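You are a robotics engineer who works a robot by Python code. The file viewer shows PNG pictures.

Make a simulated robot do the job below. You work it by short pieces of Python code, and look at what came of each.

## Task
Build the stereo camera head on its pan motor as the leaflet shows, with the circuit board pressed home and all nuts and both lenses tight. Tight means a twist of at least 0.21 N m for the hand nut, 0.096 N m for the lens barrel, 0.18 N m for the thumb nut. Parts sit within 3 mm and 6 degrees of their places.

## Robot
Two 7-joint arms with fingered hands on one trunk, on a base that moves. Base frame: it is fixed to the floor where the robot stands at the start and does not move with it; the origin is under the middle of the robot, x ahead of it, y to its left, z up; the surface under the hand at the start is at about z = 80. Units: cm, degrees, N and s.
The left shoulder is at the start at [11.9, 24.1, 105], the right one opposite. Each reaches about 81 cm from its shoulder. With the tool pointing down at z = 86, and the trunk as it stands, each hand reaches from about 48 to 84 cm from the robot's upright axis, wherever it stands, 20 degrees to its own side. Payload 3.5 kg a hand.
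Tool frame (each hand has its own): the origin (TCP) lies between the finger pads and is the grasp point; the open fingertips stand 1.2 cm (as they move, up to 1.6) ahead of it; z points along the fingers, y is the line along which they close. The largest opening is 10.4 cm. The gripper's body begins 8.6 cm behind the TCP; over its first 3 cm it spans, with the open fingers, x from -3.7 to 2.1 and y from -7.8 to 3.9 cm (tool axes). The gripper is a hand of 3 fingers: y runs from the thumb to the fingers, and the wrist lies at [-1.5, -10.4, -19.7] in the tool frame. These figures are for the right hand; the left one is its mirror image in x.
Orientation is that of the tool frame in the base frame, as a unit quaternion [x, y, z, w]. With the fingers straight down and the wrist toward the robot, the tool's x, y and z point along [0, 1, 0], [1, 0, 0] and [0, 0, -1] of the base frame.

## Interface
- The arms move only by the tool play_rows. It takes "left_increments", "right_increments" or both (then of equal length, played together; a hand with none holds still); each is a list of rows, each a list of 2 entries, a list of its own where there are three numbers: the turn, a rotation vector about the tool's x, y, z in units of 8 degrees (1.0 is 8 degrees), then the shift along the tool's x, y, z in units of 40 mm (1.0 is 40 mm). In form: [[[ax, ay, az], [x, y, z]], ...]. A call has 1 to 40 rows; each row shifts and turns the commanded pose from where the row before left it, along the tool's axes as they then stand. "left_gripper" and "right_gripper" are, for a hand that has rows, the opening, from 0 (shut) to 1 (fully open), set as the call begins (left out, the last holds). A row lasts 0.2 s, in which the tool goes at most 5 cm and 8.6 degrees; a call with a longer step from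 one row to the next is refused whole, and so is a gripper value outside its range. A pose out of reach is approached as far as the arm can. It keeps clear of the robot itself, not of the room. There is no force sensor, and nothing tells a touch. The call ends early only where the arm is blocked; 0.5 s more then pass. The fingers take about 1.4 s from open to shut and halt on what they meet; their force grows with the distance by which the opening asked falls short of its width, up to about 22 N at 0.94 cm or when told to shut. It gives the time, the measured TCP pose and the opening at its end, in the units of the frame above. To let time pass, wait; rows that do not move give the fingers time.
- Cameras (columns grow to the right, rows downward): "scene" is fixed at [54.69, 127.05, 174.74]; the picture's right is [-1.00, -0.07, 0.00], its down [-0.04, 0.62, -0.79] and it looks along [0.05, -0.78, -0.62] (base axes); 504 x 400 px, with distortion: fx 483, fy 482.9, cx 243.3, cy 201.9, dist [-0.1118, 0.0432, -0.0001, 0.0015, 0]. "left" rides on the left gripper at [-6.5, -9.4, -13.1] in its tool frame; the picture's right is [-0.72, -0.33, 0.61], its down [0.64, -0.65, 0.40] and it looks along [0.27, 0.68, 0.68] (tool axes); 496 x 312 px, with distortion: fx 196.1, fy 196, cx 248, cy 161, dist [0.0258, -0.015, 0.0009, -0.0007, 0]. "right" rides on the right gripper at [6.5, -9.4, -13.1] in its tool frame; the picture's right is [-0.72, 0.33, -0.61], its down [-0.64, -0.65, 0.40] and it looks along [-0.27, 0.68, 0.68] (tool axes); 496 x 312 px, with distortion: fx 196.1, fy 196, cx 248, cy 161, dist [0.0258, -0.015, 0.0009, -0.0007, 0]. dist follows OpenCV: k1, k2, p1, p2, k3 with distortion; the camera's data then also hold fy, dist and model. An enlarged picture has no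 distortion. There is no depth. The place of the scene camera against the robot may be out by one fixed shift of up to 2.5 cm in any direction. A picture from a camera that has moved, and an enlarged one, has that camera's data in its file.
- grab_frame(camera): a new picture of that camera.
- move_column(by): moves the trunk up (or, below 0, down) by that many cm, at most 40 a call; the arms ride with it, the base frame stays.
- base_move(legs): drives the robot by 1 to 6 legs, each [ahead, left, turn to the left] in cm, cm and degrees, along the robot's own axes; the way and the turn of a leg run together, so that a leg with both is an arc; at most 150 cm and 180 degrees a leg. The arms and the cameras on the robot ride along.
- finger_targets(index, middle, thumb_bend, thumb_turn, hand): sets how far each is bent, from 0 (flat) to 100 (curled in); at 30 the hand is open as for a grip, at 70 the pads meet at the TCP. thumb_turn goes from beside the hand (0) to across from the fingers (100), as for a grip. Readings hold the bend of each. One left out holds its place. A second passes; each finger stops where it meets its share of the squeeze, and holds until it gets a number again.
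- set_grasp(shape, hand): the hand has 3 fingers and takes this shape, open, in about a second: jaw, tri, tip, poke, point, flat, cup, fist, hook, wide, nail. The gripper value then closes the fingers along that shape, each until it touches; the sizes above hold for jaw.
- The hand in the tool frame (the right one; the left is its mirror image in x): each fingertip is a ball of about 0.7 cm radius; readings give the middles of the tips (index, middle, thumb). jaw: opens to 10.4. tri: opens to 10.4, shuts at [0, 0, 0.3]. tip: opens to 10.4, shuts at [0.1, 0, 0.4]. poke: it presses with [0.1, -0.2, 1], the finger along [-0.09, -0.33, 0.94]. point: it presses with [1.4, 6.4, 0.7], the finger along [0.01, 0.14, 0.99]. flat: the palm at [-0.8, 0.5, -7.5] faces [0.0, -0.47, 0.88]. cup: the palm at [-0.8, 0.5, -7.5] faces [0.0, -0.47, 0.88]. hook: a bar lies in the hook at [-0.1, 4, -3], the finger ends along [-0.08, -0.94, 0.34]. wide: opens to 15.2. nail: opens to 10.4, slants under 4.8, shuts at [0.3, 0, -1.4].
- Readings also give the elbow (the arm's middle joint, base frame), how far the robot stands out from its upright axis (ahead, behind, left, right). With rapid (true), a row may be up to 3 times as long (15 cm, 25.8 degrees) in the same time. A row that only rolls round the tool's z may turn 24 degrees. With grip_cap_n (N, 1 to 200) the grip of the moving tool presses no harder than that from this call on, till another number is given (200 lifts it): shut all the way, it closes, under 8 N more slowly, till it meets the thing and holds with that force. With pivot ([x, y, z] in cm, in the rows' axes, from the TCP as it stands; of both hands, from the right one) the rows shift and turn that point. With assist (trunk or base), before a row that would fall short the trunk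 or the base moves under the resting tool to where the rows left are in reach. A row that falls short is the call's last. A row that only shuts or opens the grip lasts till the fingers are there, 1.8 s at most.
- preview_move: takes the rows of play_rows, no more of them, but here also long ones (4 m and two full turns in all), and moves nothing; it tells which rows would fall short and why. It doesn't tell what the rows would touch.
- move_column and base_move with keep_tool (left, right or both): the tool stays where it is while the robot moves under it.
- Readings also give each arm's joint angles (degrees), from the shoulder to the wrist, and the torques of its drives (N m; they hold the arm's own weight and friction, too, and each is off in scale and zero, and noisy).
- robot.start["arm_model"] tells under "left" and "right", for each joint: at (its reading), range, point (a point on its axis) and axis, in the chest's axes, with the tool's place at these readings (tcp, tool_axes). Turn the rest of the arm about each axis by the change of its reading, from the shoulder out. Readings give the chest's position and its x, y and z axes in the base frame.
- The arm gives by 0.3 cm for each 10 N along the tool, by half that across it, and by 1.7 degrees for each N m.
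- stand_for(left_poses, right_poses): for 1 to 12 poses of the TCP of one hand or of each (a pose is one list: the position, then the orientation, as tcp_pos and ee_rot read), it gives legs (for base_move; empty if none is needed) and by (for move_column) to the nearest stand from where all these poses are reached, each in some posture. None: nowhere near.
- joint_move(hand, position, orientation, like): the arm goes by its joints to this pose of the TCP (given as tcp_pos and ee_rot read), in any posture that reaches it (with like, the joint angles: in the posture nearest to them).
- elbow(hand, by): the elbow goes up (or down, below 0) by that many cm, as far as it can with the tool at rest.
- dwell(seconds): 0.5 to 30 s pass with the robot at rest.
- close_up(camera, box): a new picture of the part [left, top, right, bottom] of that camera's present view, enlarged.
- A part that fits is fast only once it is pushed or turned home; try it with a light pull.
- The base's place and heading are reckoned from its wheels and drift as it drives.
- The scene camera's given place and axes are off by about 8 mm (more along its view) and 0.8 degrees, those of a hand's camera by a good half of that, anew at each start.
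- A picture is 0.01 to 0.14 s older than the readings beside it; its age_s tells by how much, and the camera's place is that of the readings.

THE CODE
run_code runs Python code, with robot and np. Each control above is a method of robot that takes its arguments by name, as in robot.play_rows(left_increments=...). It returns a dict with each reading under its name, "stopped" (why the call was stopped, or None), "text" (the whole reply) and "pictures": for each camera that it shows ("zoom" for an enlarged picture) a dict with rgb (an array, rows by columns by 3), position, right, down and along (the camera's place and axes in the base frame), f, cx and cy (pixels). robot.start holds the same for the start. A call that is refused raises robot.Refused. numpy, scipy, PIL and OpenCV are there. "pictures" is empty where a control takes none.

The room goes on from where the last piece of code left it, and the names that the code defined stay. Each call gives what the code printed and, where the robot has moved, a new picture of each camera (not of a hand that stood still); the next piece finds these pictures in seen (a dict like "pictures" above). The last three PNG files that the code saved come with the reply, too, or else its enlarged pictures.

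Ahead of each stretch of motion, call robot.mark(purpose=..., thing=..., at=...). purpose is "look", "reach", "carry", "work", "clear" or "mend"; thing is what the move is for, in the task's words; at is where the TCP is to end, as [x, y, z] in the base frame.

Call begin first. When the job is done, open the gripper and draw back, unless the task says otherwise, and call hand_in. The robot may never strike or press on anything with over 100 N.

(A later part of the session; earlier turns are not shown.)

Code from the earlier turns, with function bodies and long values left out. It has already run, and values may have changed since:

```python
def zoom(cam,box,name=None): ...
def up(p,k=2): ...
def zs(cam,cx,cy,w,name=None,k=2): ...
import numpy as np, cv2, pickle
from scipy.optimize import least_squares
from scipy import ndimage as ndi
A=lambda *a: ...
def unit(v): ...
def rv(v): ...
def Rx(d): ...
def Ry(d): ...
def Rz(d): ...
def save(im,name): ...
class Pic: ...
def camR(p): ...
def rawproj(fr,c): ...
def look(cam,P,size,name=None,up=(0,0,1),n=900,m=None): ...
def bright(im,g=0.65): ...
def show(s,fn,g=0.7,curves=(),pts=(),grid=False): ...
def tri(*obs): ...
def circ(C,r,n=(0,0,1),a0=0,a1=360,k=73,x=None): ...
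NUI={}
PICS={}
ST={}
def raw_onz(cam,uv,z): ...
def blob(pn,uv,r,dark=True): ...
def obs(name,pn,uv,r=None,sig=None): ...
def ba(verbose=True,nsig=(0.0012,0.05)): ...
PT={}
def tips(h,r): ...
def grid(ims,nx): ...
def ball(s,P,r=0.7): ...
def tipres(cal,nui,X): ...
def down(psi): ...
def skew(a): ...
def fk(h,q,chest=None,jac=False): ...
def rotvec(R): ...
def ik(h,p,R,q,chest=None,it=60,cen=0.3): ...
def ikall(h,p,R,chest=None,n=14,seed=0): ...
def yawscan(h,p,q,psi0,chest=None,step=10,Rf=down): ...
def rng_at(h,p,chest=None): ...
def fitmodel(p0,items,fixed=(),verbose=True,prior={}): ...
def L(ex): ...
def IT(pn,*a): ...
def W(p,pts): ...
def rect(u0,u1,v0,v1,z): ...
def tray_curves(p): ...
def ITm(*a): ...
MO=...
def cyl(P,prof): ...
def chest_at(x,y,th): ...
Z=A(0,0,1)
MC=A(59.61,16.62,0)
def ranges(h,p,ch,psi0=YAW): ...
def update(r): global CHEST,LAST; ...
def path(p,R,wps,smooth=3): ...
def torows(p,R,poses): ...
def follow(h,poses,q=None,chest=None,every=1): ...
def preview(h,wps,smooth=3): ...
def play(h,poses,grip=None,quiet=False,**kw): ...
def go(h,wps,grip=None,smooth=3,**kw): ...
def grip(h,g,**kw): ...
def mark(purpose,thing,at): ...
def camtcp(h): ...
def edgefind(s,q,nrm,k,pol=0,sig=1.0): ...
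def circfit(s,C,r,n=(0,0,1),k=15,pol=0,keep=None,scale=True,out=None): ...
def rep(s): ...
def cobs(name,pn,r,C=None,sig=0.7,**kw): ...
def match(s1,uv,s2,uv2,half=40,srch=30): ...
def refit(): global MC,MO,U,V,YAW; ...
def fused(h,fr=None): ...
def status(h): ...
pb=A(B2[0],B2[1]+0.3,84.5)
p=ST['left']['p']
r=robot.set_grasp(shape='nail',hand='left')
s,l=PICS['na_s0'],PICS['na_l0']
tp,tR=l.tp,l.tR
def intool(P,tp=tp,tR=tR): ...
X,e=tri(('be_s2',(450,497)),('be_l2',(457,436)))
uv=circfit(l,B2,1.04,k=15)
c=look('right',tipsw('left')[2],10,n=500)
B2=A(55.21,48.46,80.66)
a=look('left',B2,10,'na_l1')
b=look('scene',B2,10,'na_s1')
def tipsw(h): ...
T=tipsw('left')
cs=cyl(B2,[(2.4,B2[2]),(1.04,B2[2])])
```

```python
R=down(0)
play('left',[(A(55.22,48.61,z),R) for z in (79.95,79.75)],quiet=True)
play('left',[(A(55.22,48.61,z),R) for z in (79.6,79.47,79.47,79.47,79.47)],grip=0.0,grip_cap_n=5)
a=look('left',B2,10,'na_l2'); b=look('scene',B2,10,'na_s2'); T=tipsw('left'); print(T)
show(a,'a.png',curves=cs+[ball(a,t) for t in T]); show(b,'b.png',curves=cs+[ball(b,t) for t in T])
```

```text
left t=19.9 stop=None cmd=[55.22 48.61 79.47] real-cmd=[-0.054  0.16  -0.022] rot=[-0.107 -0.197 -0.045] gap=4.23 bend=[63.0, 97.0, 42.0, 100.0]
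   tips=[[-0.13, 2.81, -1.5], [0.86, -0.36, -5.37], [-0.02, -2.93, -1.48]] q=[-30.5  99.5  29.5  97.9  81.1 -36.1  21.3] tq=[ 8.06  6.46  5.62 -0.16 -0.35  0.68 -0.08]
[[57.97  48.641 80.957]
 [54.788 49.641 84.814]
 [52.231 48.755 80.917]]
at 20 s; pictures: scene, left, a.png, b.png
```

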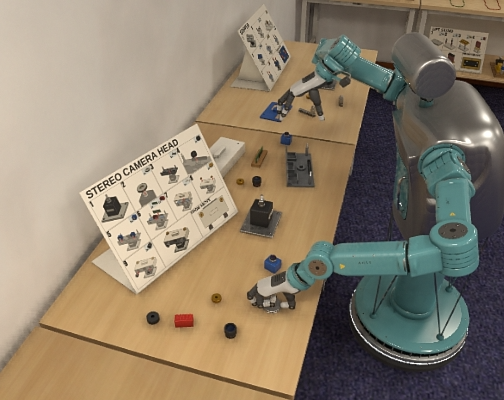

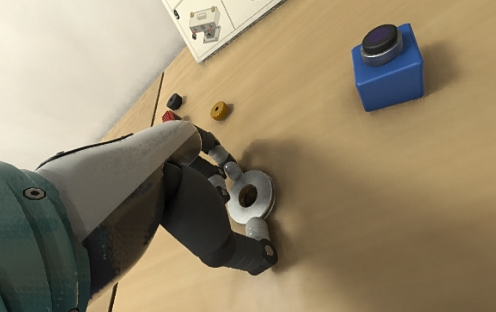

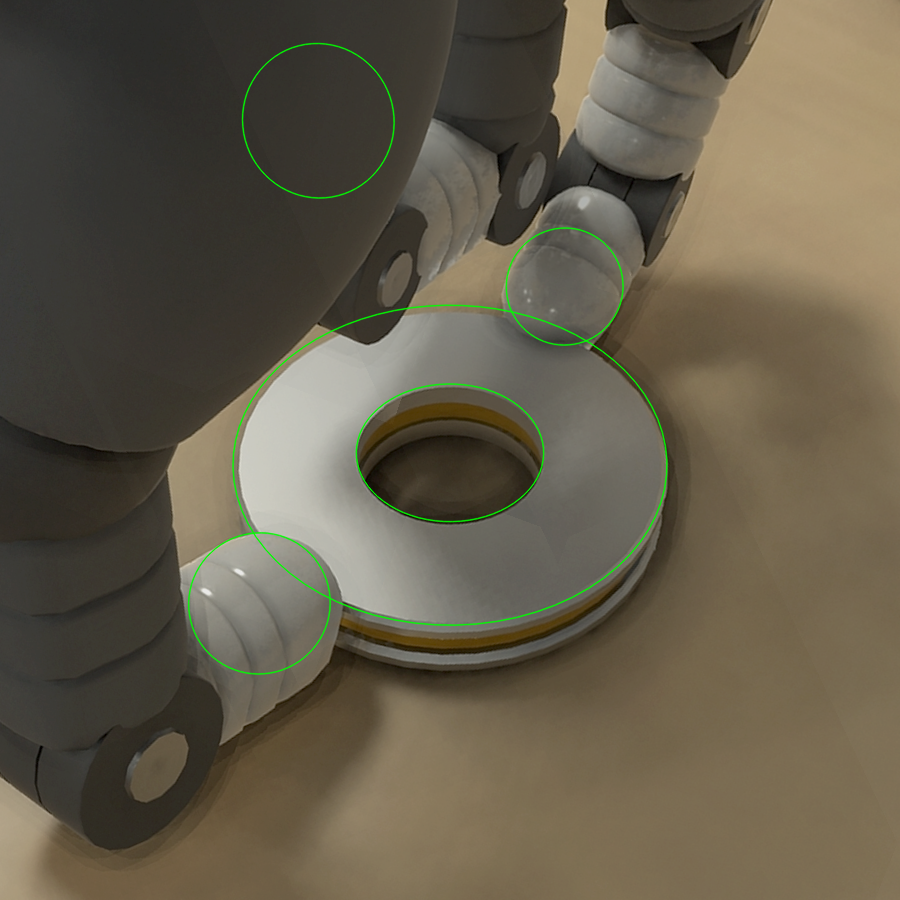

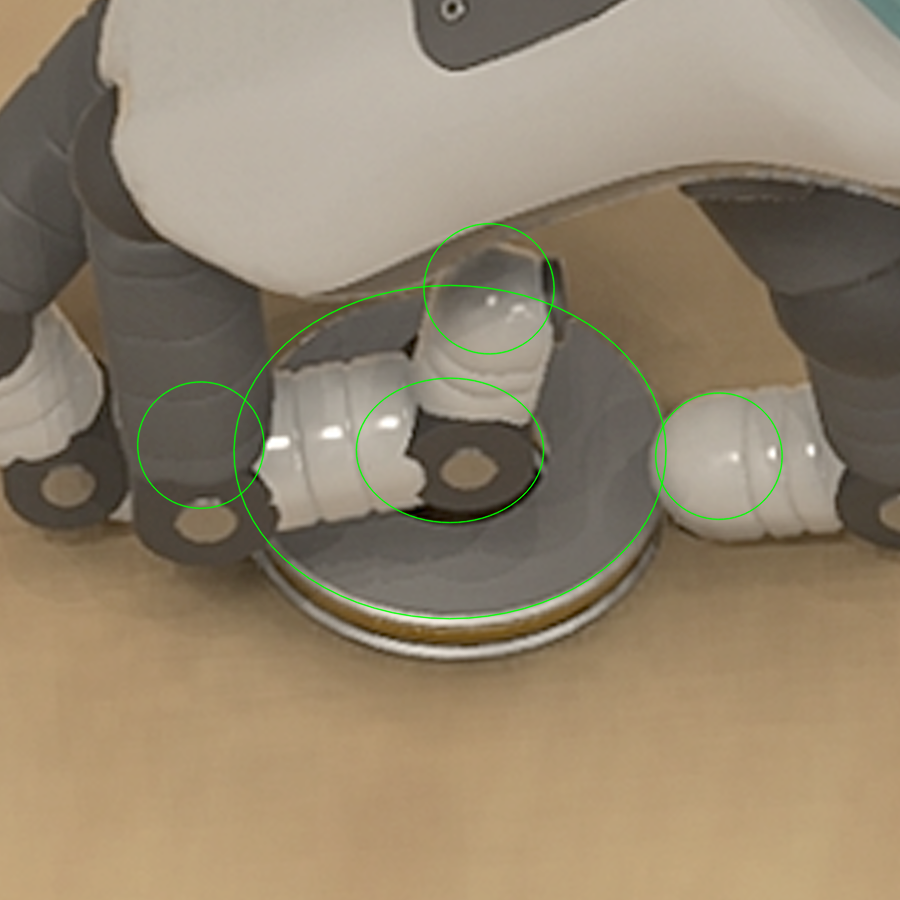

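```python
play('left',[(A(55.22,48.61,z),R) for z in (79.33,79.22,79.22)])
mark('carry','bearing',MC+Z*87.5)
play('left',[(A(55.22,48.61,z),R) for z in (79.7,80.5,81.3,82.1,82.7)])
Bp=B2+Z*3.4
a=look('left',Bp,10,'na_l3'); b=look('scene',Bp,10,'na_s3'); T=tipsw('left'); print(T); cs=cyl(B2,[(2.4,Bp[2]),(1.04,Bp[2])])
show(a,'a.png',curves=cs+[ball(a,t) for t in T]); show(b,'b.png',curves=cs+[ball(b,t) for t in T])
```

```text
left t=20.7 stop=None cmd=[55.22 48.61 79.22] real-cmd=[0.029 0.067 0.084] rot=[-0.106 -0.24  -0.017] gap=4.24 bend=[63.0, 100.0, 42.0, 100.0]
   tips=[[-0.13, 2.81, -1.5], [0.95, -0.32, -5.64], [-0.02, -2.93, -1.48]] q=[-30.7  99.6  29.4  97.9  80.8 -35.8  21.7] tq=[ 7.15  6.91  4.71  0.21 -0.16  0.33 -0.15]
left t=22.1 stop=None cmd=[55.22 48.61 82.7 ] real-cmd=[ 0.04   0.076 -0.019] rot=[-0.082 -0.192 -0.04 ] gap=4.24 bend=[63.0, 100.0, 42.0, 100.0]
   tips=[[-0.13, 2.81, -1.5], [0.95, -0.32, -5.64], [-0.02, -2.93, -1.48]] q=[-25.2  98.   31.   98.9  82.8 -42.8  19.2] tq=[ 8.02  8.27  6.06 -0.5  -0.22  0.67 -0.13]
[[58.065 48.557 84.191]
 [54.922 49.645 88.319]
 [52.325 48.671 84.151]]
at 22 s; pictures: scene, left, a.png, b.png
```

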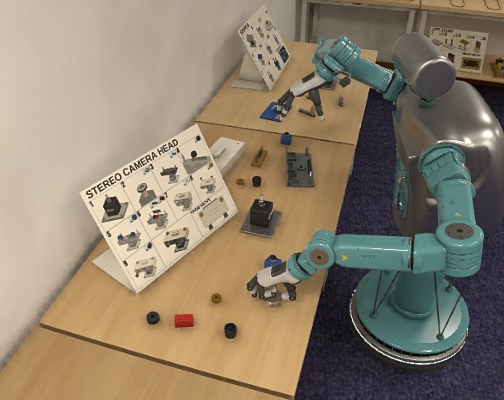

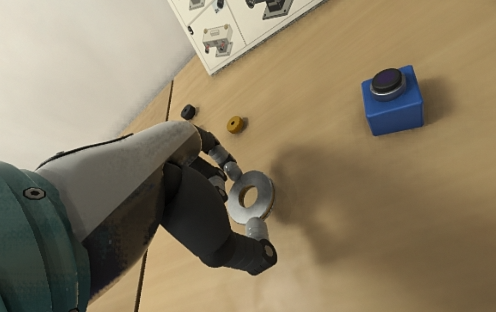

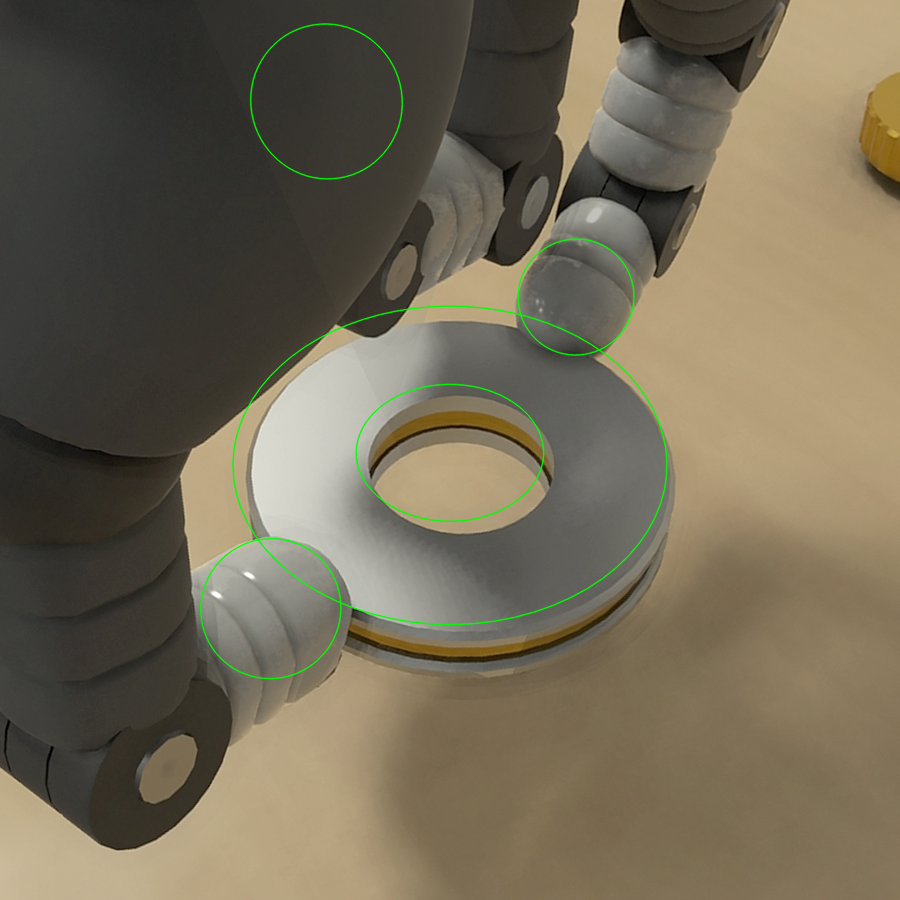

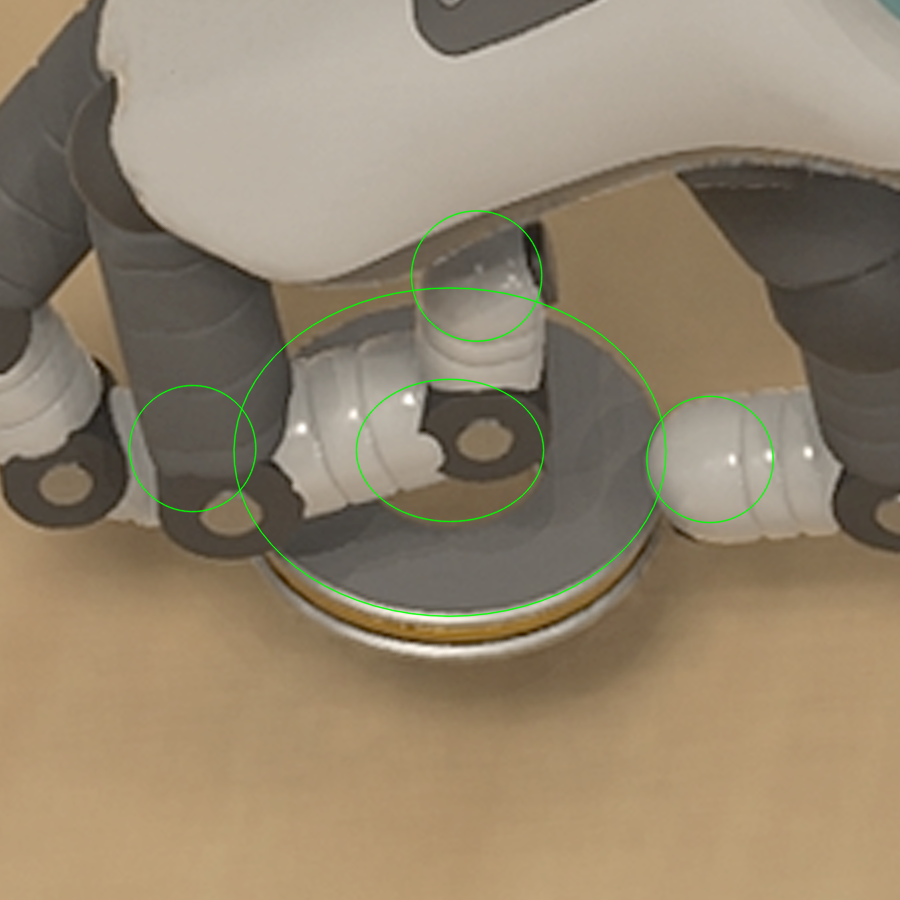

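```python
lib6=r'''
def seg(a,b,n=None,m=0.08):
    a=A(a); b=A(b); n=n or max(4,int(np.linalg.norm(b-a)*8)); return a+np.outer(np.linspace(m,1-m,n),b-a)
def edgefit(p0,keys,items,ks=(14,8,5,3,3),prior={},verbose=True,sig=1.0):
    """items: (pic, f(p)->Nx3, pol, mask(uv)->bool or None); pol=+1: brighter on the right hand of the curve's way in the picture"""
    p=dict(p0); st={k:(0.3 if k in('yaw','rx','ry','rz') else 0.02) for k in keys}
    for kk in ks:
        Js=[];Os=[];Ws=[];ids=[]
        for ii,it_ in enumerate(items):
            s,f,pol,mask=(tuple(it_)+(0,None))[:4] if len(it_)==2 else (tuple(it_)+(None,))[:4]
            s=PICS[s] if isinstance(s,str) else s
            q=s.proj(f(p)); tg=np.gradient(q,axis=0); nr=np.c_[-tg[:,1],tg[:,0]]; nr/=np.linalg.norm(nr,axis=1)[:,None]+1e-9
            H,W_=s.rgb.shape[:2]; ok=(q[:,0]>kk+4)&(q[:,0]<W_-kk-4)&(q[:,1]>kk+4)&(q[:,1]<H-kk-4)
            if mask: ok&=np.array([mask(x) for x in q])
            if ok.sum()<2: continue
            J=np.stack([((s.proj(f(dict(p,**{k:p[k]+st[k]})))-q)*nr).sum(1)/st[k] for k in keys],1)
            off,g=edgefind(s,q[ok],nr[ok],kk,pol,sig); Js.append(J[ok]); Os.append(off); Ws.append(np.minimum(g/max(np.median(g),1.5),1)); ids+=[ii]*ok.sum()
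        J=np.vstack(Js); off=np.concatenate(Os); w0=np.concatenate(Ws); w=w0.copy(); ids=np.array(ids)
        Pm=np.diag([3/prior.get(k,30 if st[k]>.1 else 3) for k in keys]); pr=np.array([p0[k]-p[k] for k in keys])
        for _ in range(15):
            dx=np.linalg.lstsq(np.vstack([J*w[:,None],Pm]),np.r_[off*w,Pm@pr],rcond=None)[0]; e=off-J@dx; w=w0/(1+(e/max(kk/5,0.9))**2)**.75
        for k,d in zip(keys,dx): p[k]=p[k]+d
    if verbose:
        M=np.vstack([J*w[:,None],Pm]); sd=3*np.sqrt(np.diag(np.linalg.inv(M.T@M)))
        print(', '.join(f'{k}={p[k]:.3f}({s:.2f})' for k,s in zip(keys,sd)),'| inl',np.mean(abs(e)<1.2).round(2),[(int(i),round(float(np.median(e[ids==i])),1),round(float(np.mean(abs(e[ids==i])<1.2)),1)) for i in np.unique(ids) if np.mean(abs(e[ids==i])<1.2)<0.6])
    return p
def showfit(s,fn,p,items,extra=(),**kw):
    s=PICS[s] if isinstance(s,str) else s
    return show(s,fn,curves=[i[1](p) for i in items if (PICS[i[0]] if isinstance(i[0],str) else i[0]) is s]+list(extra),**kw)
def facing(s,C):
    s=PICS[s] if isinstance(s,str) else s; d=s.pose()[0]-C; return np.degrees(np.arctan2(d[1],d[0]))
def arc(r,z,a0,a1,c=(0,0)): return lambda p: W(p,circ([c[0],c[1],p[z] if isinstance(z,str) else z],p[r] if isinstance(r,str) else r,a0=a0,a1=a1,k=max(8,int(abs(a1-a0)/4))))
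'''
exec(lib6)
def ring_items(l,s,C):
    fl,fs=facing(l,C),facing(s,C)
    return [(l,arc(1.035,0,0,360)),(l,arc(2.37,-.68,fl-15,fl+70)),(l,arc(2.37,-.02,fl+95,fl+145)),(l,arc(2.37,-.02,fl+235,fl+295)),(s,arc(2.37,-.68,fs-50,fs+50)),(s,arc(2.37,-.02,fs+110,fs+135))]
items=ring_items('na_l3','na_s3',Bp)
RG=edgefit(dict(x=55.21,y=48.38,z=83.97,yaw=0,rx=0,ry=0),['x','y','z','rx','ry'],items)
showfit('na_l3','a.png',RG,items); showfit('na_s3','b.png',RG,items)
l=PICS['na_l3']; inh=intool(W(RG,[0,0,0]),l.tp,l.tR); nh=l.tR.T@(W(RG,[0,0,1])-W(RG,[0,0,0])); print(inh,nh)
```

```text
x=55.199(0.01), y=48.302(0.01), z=83.969(0.01), rx=0.932(0.62), ry=0.639(0.56) | inl 0.75 [(1, -1.4, 0.2), (2, -1.2, 0.4), (3, -0.1, 0.4), (5, -3.1, 0.1)]
[-0.386 -0.056 -1.287] [-0.018  0.015 -1.   ]
at 22 s; pictures: a.png, b.png
```

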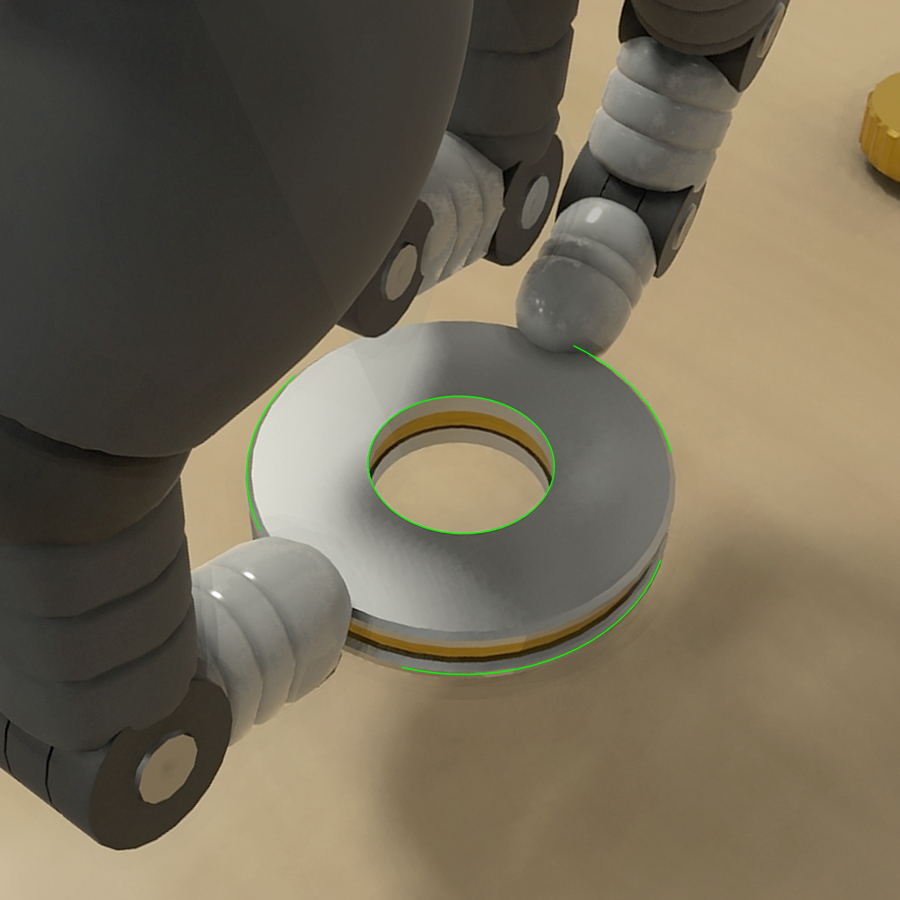

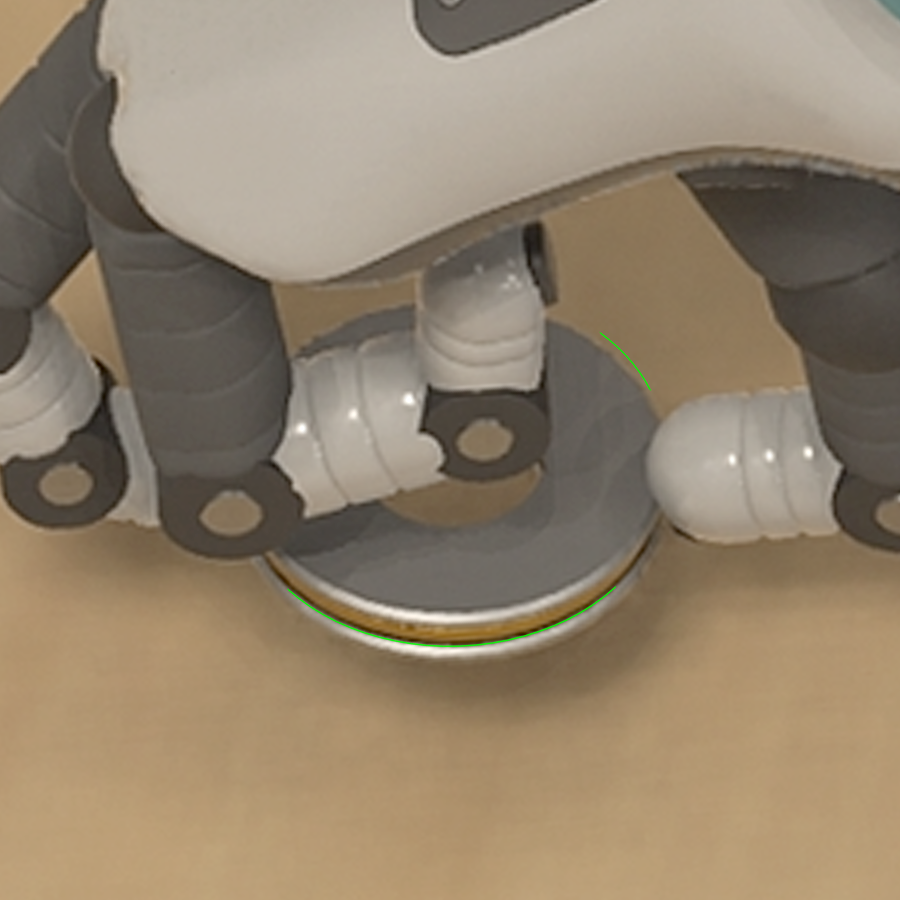

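```python
inh=A(-0.34,-0.02,-1.2); Rp=down(-15)
ph=MC+Z*(90.55+0.45+0.7)-Rp@inh
p=ST['left']['p']
wps=[(p+A(0,-1,5),None,2),(p+A(1,-12,10),down(-6),3.2),(ph+A(0,5,2.0),Rp,3.2),(ph,Rp,1.8)]
preview('left',wps+[(ph-Z*4.3,None,1)])
go('left',wps)
Pv=MC+Z*90
a=look('left',Pv,9,'pb_l1'); b=look('scene',Pv,9,'pb_s1'); c=look('right',Pv,9,'pb_r1')
RC=a.tp+a.tR@inh; print(RC)
cs=cyl(RC,[(2.37,RC[2]),(1.035,RC[2]),(2.37,RC[2]-.68)])+cyl(MC,[(.32,MO['zs']),(1.0,MO['z0'])])
for s,f in zip((a,b,c),('a.png','b.png','c.png')): show(s,f,curves=cs)
```

```text
own IK: worst err 0.00, least margin 8, end q [-45. 139.  54. 110.  71. -46.  63.]
22 rows: every row is in reach
left fingertips at the last pose, as now bent (base frame): [[62.4, 16.4, 87.6], [59.6, 18.1, 91.9], [56.9, 17.8, 87.7]]
left t=26.0 stop=None cmd=[59.614 17.049 90.5  ] real-cmd=[-0.07   0.135 -0.15 ] rot=[-0.151  0.032 -0.013] gap=4.24 bend=[63.0, 100.0, 42.0, 100.0]
   tips=[[-0.13, 2.81, -1.5], [0.95, -0.32, -5.64], [-0.02, -2.93, -1.48]] q=[-37.5 139.3  52.7 109.1  79.9 -46.5  58.3] tq=[12.51  1.11  5.18 -2.11 -0.51  0.5  -0.15]
[59.437 16.863 91.551]
at 26 s; pictures: scene, left, a.png, b.png, c.png
```

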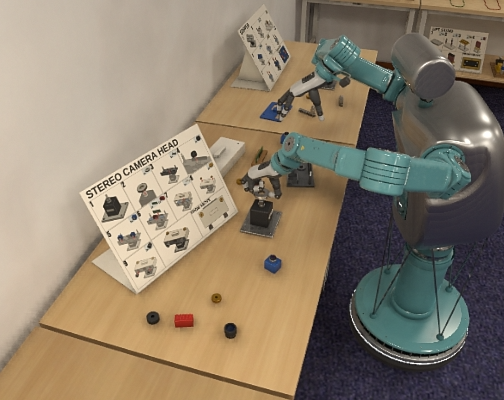

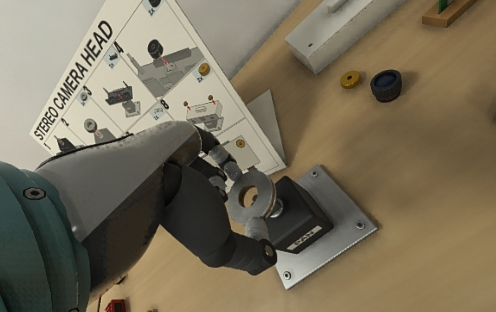

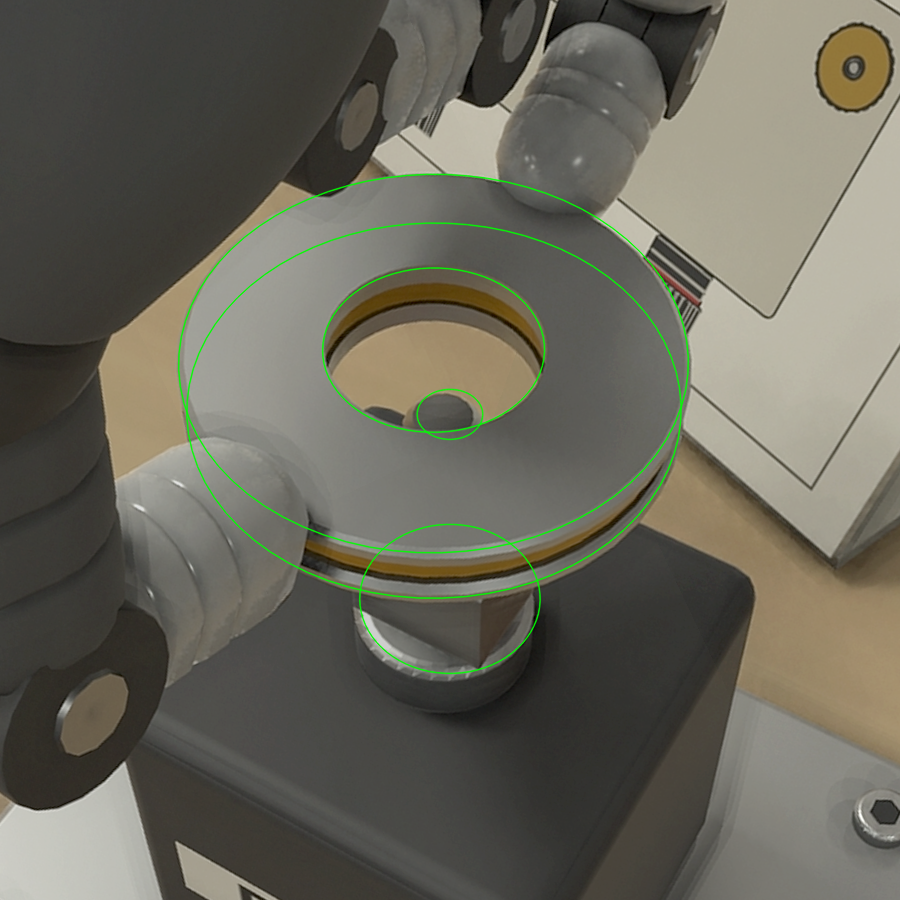

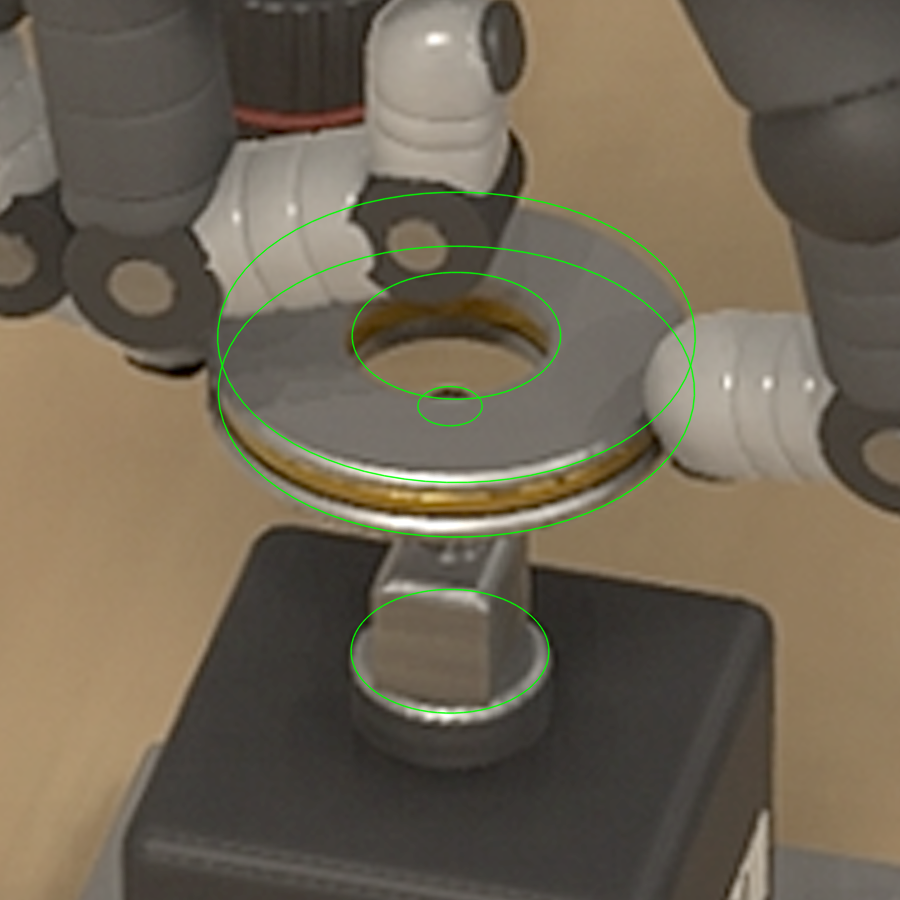

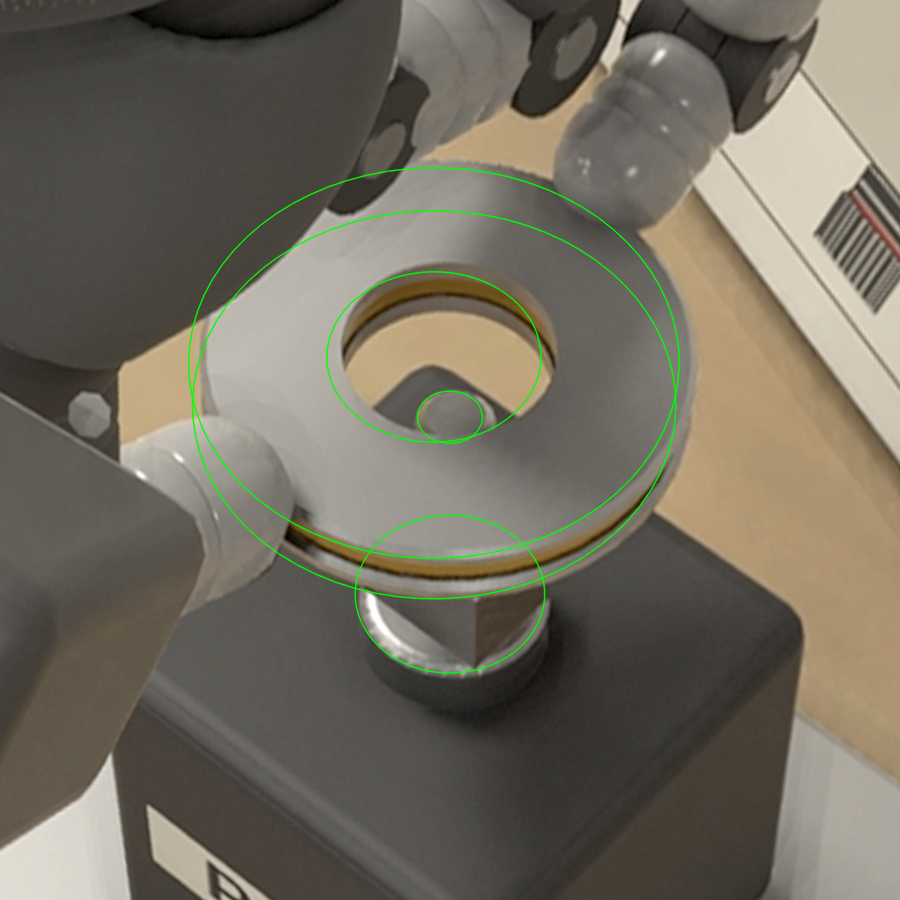

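```python
lib7=r'''
def autoblob(name,cam,r,size=2.4,tol=0.45):
    """find a dark round hole near its known place"""
    s=look(cam,PT[name],size,n=200); px=200/size; g=cv2.GaussianBlur(s.rgb.astype(np.float32).mean(2),(0,0),1.0)
    if (s.rgb.sum(2)==0).mean()>0.2: return None
    q=s.proj(circ(PT[name],r))[:-1]; c0=s.proj(PT[name]); area=cv2.contourArea(q.astype(np.float32))
    m1=np.zeros(g.shape,np.uint8); m2=m1.copy(); cv2.fillPoly(m1,[np.round(c0+(q-c0)*.8).astype(np.int32)],1); cv2.fillPoly(m2,[np.round(c0+(q-c0)*1.6).astype(np.int32)],1); cv2.fillPoly(m2,[np.round(c0+(q-c0)*1.2).astype(np.int32)],0)
    K=(m2/m2.sum()-m1/m1.sum()).astype(np.float32); sc=cv2.filter2D(g,-1,K,anchor=(100,100),borderType=cv2.BORDER_REPLICATE)
    yy,xx=np.mgrid[:200,:200]; sc[np.hypot(xx-100,yy-100)>tol*px]=-1e9; j,i=np.unravel_index(sc.argmax(),sc.shape)
    sh=lambda m: np.roll(m,(j-100,i-100),(0,1)).astype(bool)
    lo=np.median(g[sh(m1)]); hi=np.percentile(g[sh(m2)],25)
    lab,_=ndi.label(g<(lo+hi)/2); m=ndi.binary_fill_holes(lab==lab[j,i])
    if lab[j,i]==0 or hi<lo*1.25 or not 0.7<m.sum()/area<1.35: return None
    pn='%s_%s_%d'%(name,s.grp,len(PICS)); s.name=pn; PICS[pn]=s; uv=A(xx[m].mean(),yy[m].mean())
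    return pn,uv,(uv-c0)/px
HOLES={'sFL':.215,'sFR':.215,'sBL':.215,'sBR':.215,'tnL':.32,'tnR':.32,'hn':.43,'cvA':.4}
def register(cam,names=None,add=True,tol=0.45,rs=0.0012,ps=0.08):
    got=[]
    for n in names or list(HOLES):
        fr=robot.grab_frame(camera=cam)['pictures'][cam]; c=(PT[n]-fr['position'])@camR(fr)
        if c[2]<0.5*np.linalg.norm(c) or np.linalg.norm(c)>50: continue
        uv=rawproj(fr,c)
        if not(8<uv[0]<488 and 8<uv[1]<304): continue
        o=autoblob(n,cam,HOLES[n],tol=tol)
        if o: got.append((n,)+o)
    if not got: print('nothing found'); return
    g=PICS[got[0][1]].grp
    def res(x):
        e=np.concatenate([(PICS[pn].proj(PT[n],None,{g:x})-uv)/83/0.02 for n,pn,uv,_ in got]); return np.r_[e/(1+(e/2)**2)**.25,x[:3]/rs,x[3:]/ps]
    o=least_squares(res,np.zeros(6)); NUI[g]=o.x
    print('register',g,'shift',o.x[3:],'rot',np.degrees(o.x[:3]),{n:np.round((PICS[pn].proj(PT[n])-uv)/83,2).tolist() for n,pn,uv,_ in got})
    if add:
        for n,pn,uv,_ in got: obs(n,pn,uv,sig=1.2)
    return g
'''
exec(lib7)
register('left'); register('right')
fl,fs,fr_=facing('pb_l1',RC),facing('pb_s1',RC),facing('pb_r1',RC)
items=[('pb_l1',arc(1.035,0,0,360)),('pb_r1',arc(1.035,0,0,360)),('pb_l1',arc(2.38,-.66,fl+5,fl+60)),('pb_r1',arc(2.38,-.66,fr_+5,fr_+60)),('pb_s1',arc(1.035,0,fs-70,fs+70)),('pb_s1',arc(2.38,-.03,fs+110,fs+155)),('pb_s1',arc(2.38,-.66,fs-50,fs+40),-1)]
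for pol in (1,):
    items[-1]=items[-1][:2]+(pol,)
    RG=edgefit(dict(x=59.55,y=16.85,z=91.55,yaw=0,rx=2,ry=0),['x','y','z','rx','ry'],items)
for s,f in zip(('pb_l1','pb_s1','pb_r1'),('a.png','b.png','c.png')): showfit(s,f,RG,items,extra=cyl(MC,[(.32,MO['zs']),(1.0,MO['z0'])]))
print(MC)
```

```text
register l6 shift [ 0.065 -0.039  0.013] rot [-0.025 -0.034 -0.002] {'sFL': [0.0, 0.0], 'sFR': [0.0, -0.01], 'sBR': [-0.01, 0.0], 'tnR': [-0.0, 0.0], 'cvA': [0.0, -0.01]}
register r7 shift [ 0.037  0.057 -0.05 ] rot [0.04  0.006 0.012] {'sFR': [0.01, -0.01], 'sBR': [-0.01, 0.0], 'tnR': [-0.0, 0.01]}
x=59.549(0.01), y=16.830(0.01), z=91.559(0.01), rx=4.694(0.40), ry=1.134(0.56) | inl 0.45 [(0, 0.4, 0.4), (1, -0.1, 0.5), (3, 2.0, 0.0), (4, 1.4, 0.4), (5, 0.8, 0.5), (6, -0.7, 0.6)]
[59.506 16.725  0.   ]
at 26 s; pictures: a.png, b.png, c.png
```

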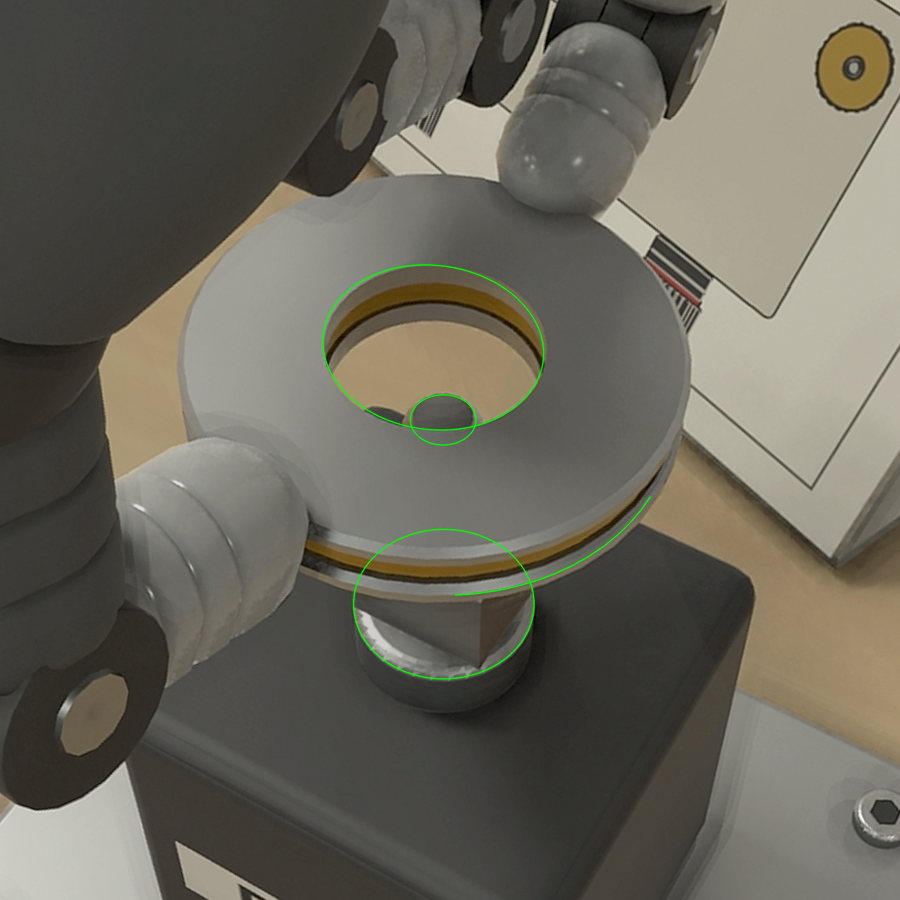

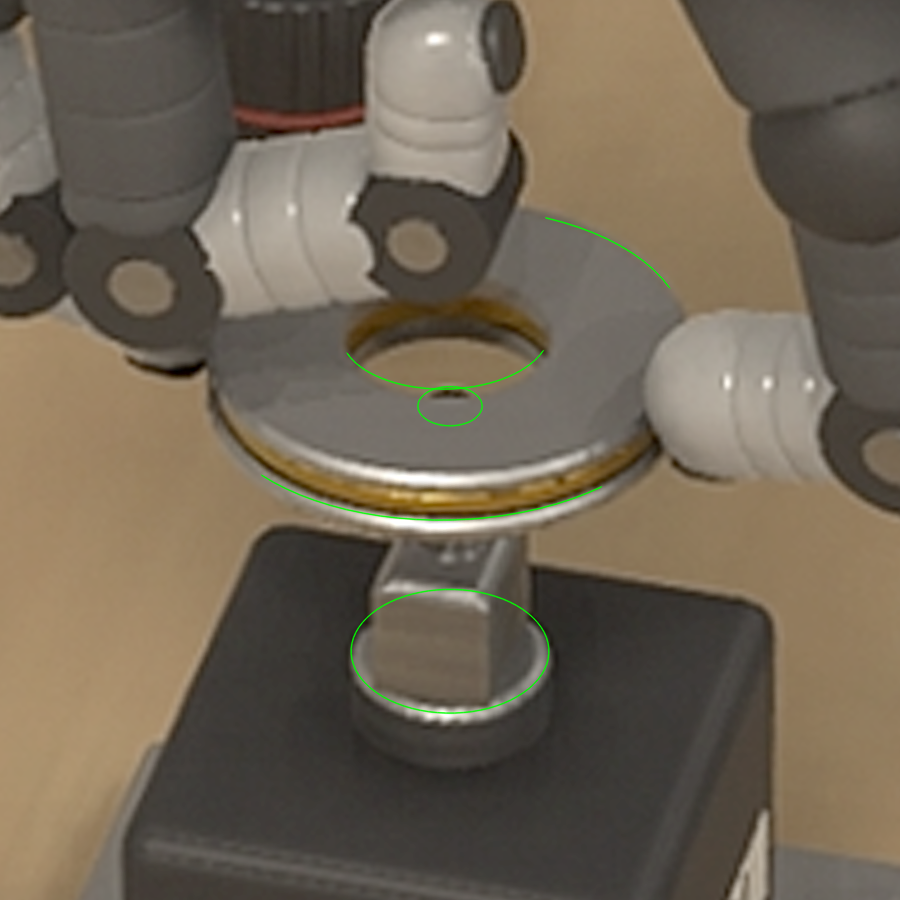

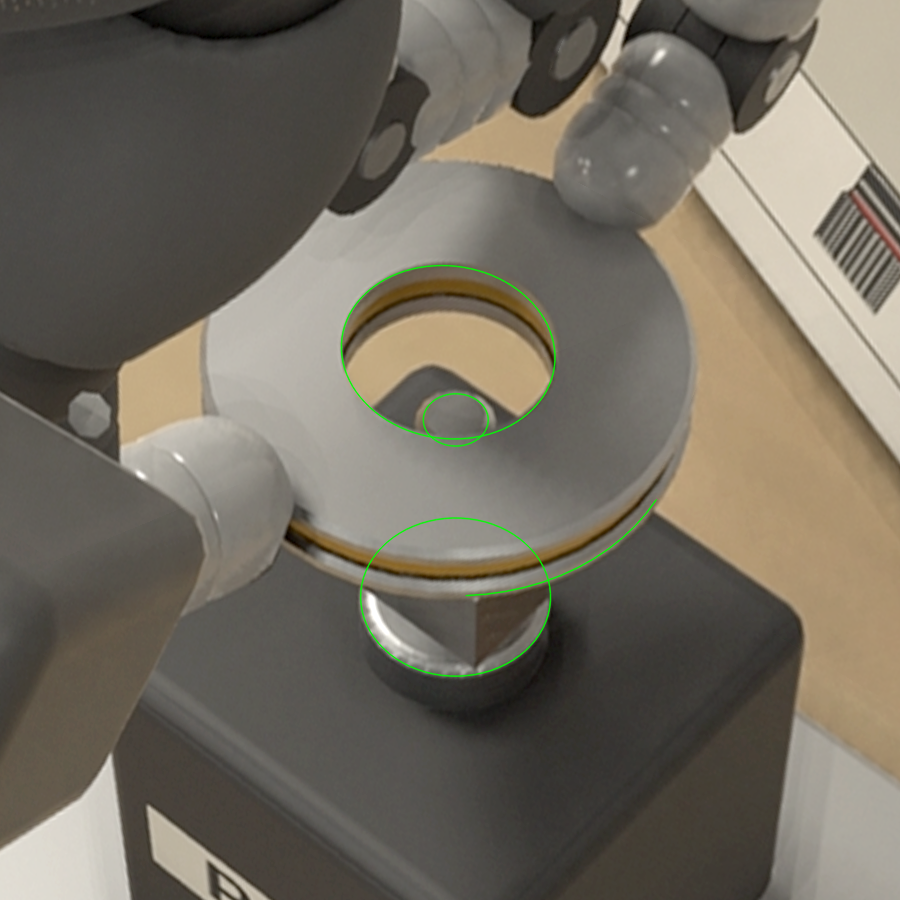

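```python
RG=edgefit(dict(RG,rx=2),['x','y','z','rx','ry'],items[:-1])
d=MC-W(RG,[0,0,-.5]); d[2]=0; print(d)
p=ST['left']['p']
go('left',[(p+d+A(0,0,-0.7),None,0.7),(p+d+A(0,0,-1.95),None,0.7)])
register('left',['sFL','sFR','sBR','tnR'])
Pv=MC+Z*89
a=look('left',Pv,9,'pb_l2'); b=look('scene',Pv,9,'pb_s2'); c=look('right',Pv,9,'pb_r2')
items=[('pb_l2',arc(1.035,0,fl-140,fl+140)),('pb_r2',arc(1.035,0,fr_-140,fr_+140)),('pb_l2',arc(2.38,-.66,fl+5,fl+60)),('pb_s2',arc(1.035,0,fs-70,fs+70)),('pb_s2',arc(2.38,-.03,fs+110,fs+155))]
RG=edgefit(dict(RG,x=MC[0],y=MC[1],z=RG['z']-1.95),['x','y','z','rx','ry'],items)
for s,f in zip(('pb_l2','pb_s2'),('a.png','b.png')): showfit(s,f,RG,items,extra=cyl(MC,[(.32,MO['zs']),(1.0,MO['z0'])]))
```

```text
x=59.565(0.01), y=16.826(0.01), z=91.541(0.01), rx=1.373(0.50), ry=-0.593(0.57) | inl 0.55 [(1, 0.2, 0.3), (3, 2.5, 0.0), (4, 0.6, 0.5)]
[-0.064 -0.113  0.   ]
left t=27.6 stop=None cmd=[59.55  16.935 88.55 ] real-cmd=[ 0.087  0.139 -0.02 ] rot=[-0.214  0.029 -0.09 ] gap=4.24 bend=[63.0, 100.0, 42.0, 100.0]
   tips=[[-0.13, 2.81, -1.5], [0.95, -0.32, -5.64], [-0.23, -2.87, -1.52]] q=[-39.5 139.8  51.6 109.3  76.6 -44.8  60.9] tq=[12.01  1.85  5.2  -1.93 -0.73  0.46 -0.07]
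register l8 shift [ 0.071 -0.025  0.045] rot [-0.018 -0.03   0.028] {'sFL': [-0.0, 0.0], 'sFR': [0.01, -0.0], 'sBR': [-0.01, -0.0], 'tnR': [-0.0, -0.0]}
x=59.647(0.01), y=16.688(0.01), z=89.778(0.01), rx=1.466(0.58), ry=0.184(0.79) | inl 0.62 [(1, -0.3, 0.2), (2, -0.4, 0.5)]
at 28 s; pictures: scene, left, a.png, b.png
```

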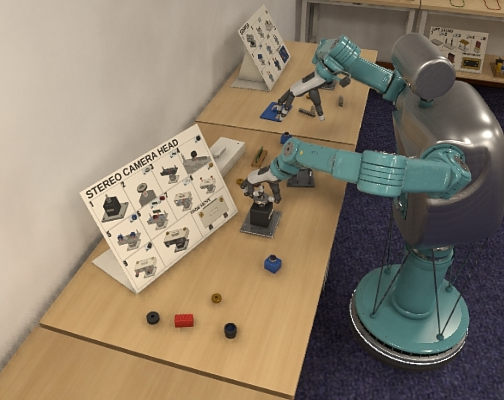

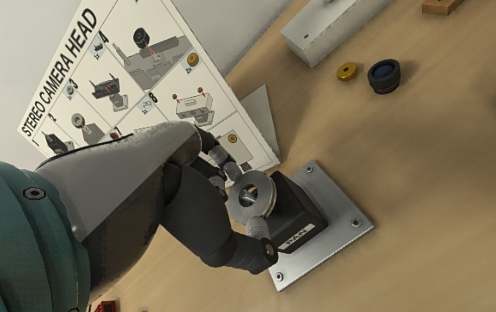

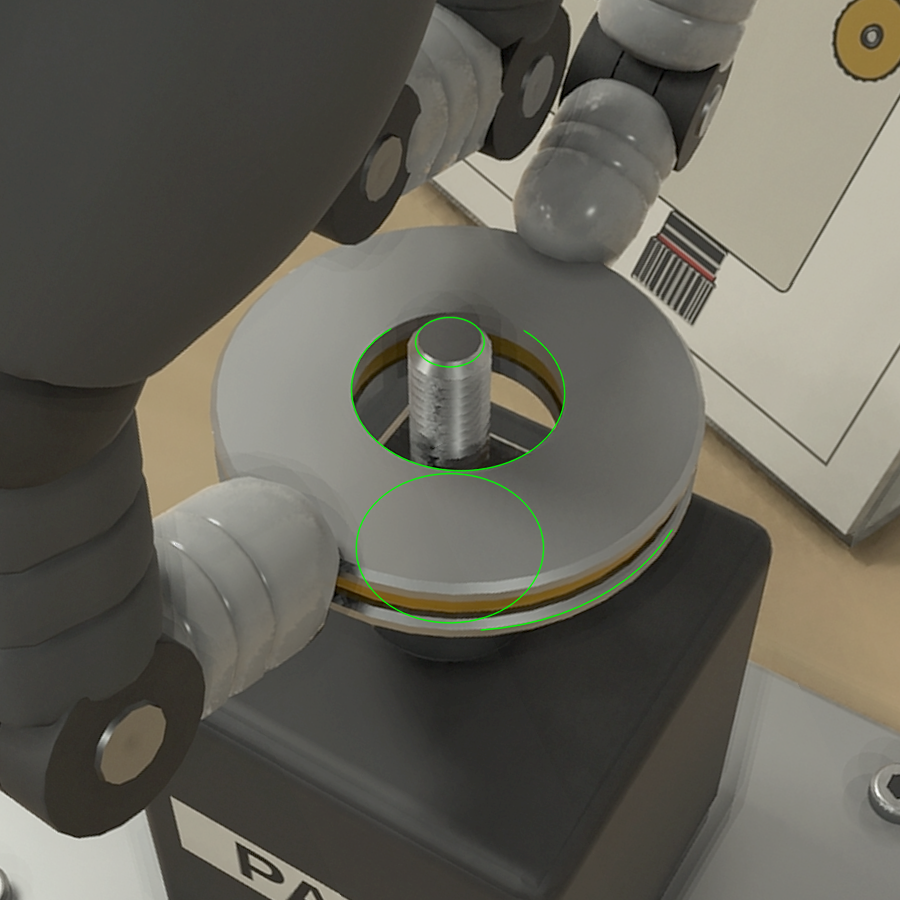

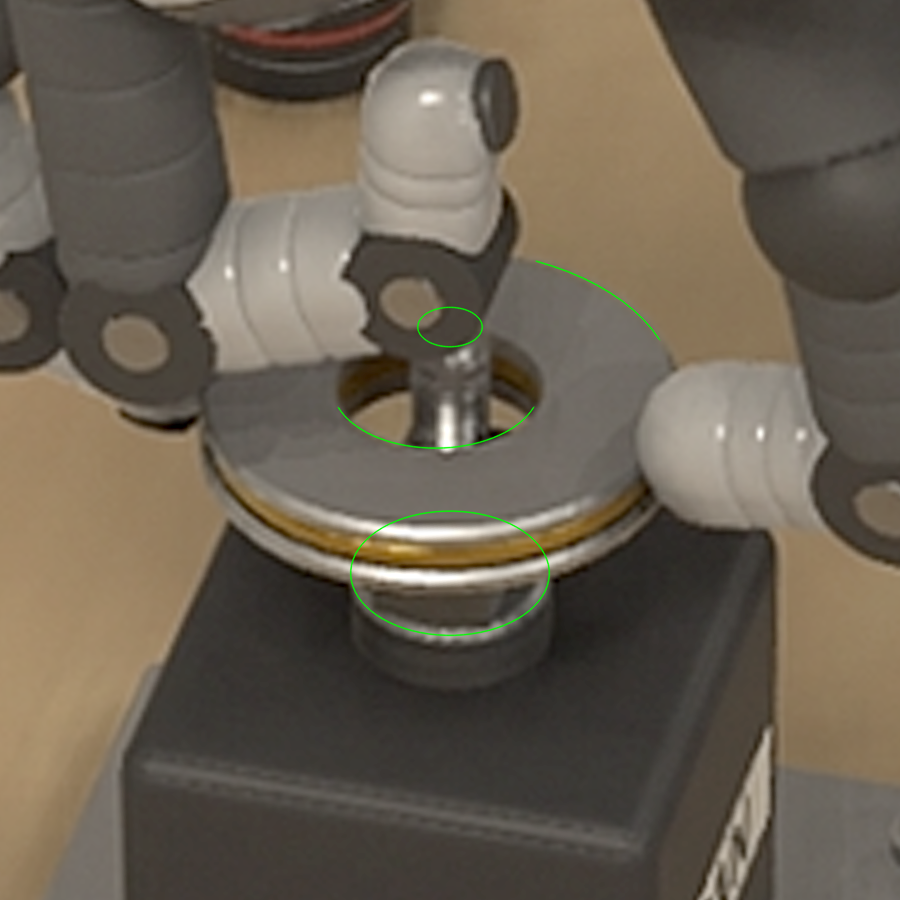

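```python
p=ST['left']['p']; d=A(-0.12,0.02,0)
go('left',[(p+d+A(0,0,-0.2),None,0.3),(p+d+A(0,0,-2.3),None,0.4)])
register('left',['sFL','sFR','sBR','tnR'])
Pv=MC+Z*88
a=look('left',Pv,9,'pb_l3'); b=look('scene',Pv,9,'pb_s3')
cs=cyl(MC,[(2.38,87.42),(1.035,87.42),(2.38,86.74)])
show(a,'a.png',curves=cs); show(b,'b.png',curves=cs)
```

```text
left t=29.7 stop=None cmd=[59.43  16.955 86.25 ] real-cmd=[ 0.108  0.159 -0.003] rot=[-0.33  -0.174  0.002] gap=4.24 bend=[64.0, 100.0, 42.0, 100.0]
   tips=[[-0.13, 2.81, -1.5], [0.95, -0.32, -5.64], [-0.23, -2.87, -1.52]] q=[-41.9 139.9  50.4 110.1  71.5 -43.2  64.8] tq=[10.73  1.37  4.26 -0.82 -0.41  0.42 -0.07]
register l10 shift [ 0.021 -0.037  0.081] rot [-0.004 -0.015 -0.018] {'sFL': [-0.0, -0.01], 'sFR': [0.01, -0.0], 'sBR': [-0.0, -0.0], 'tnR': [0.01, -0.0]}
at 30 s; pictures: scene, left, a.png, b.png
```

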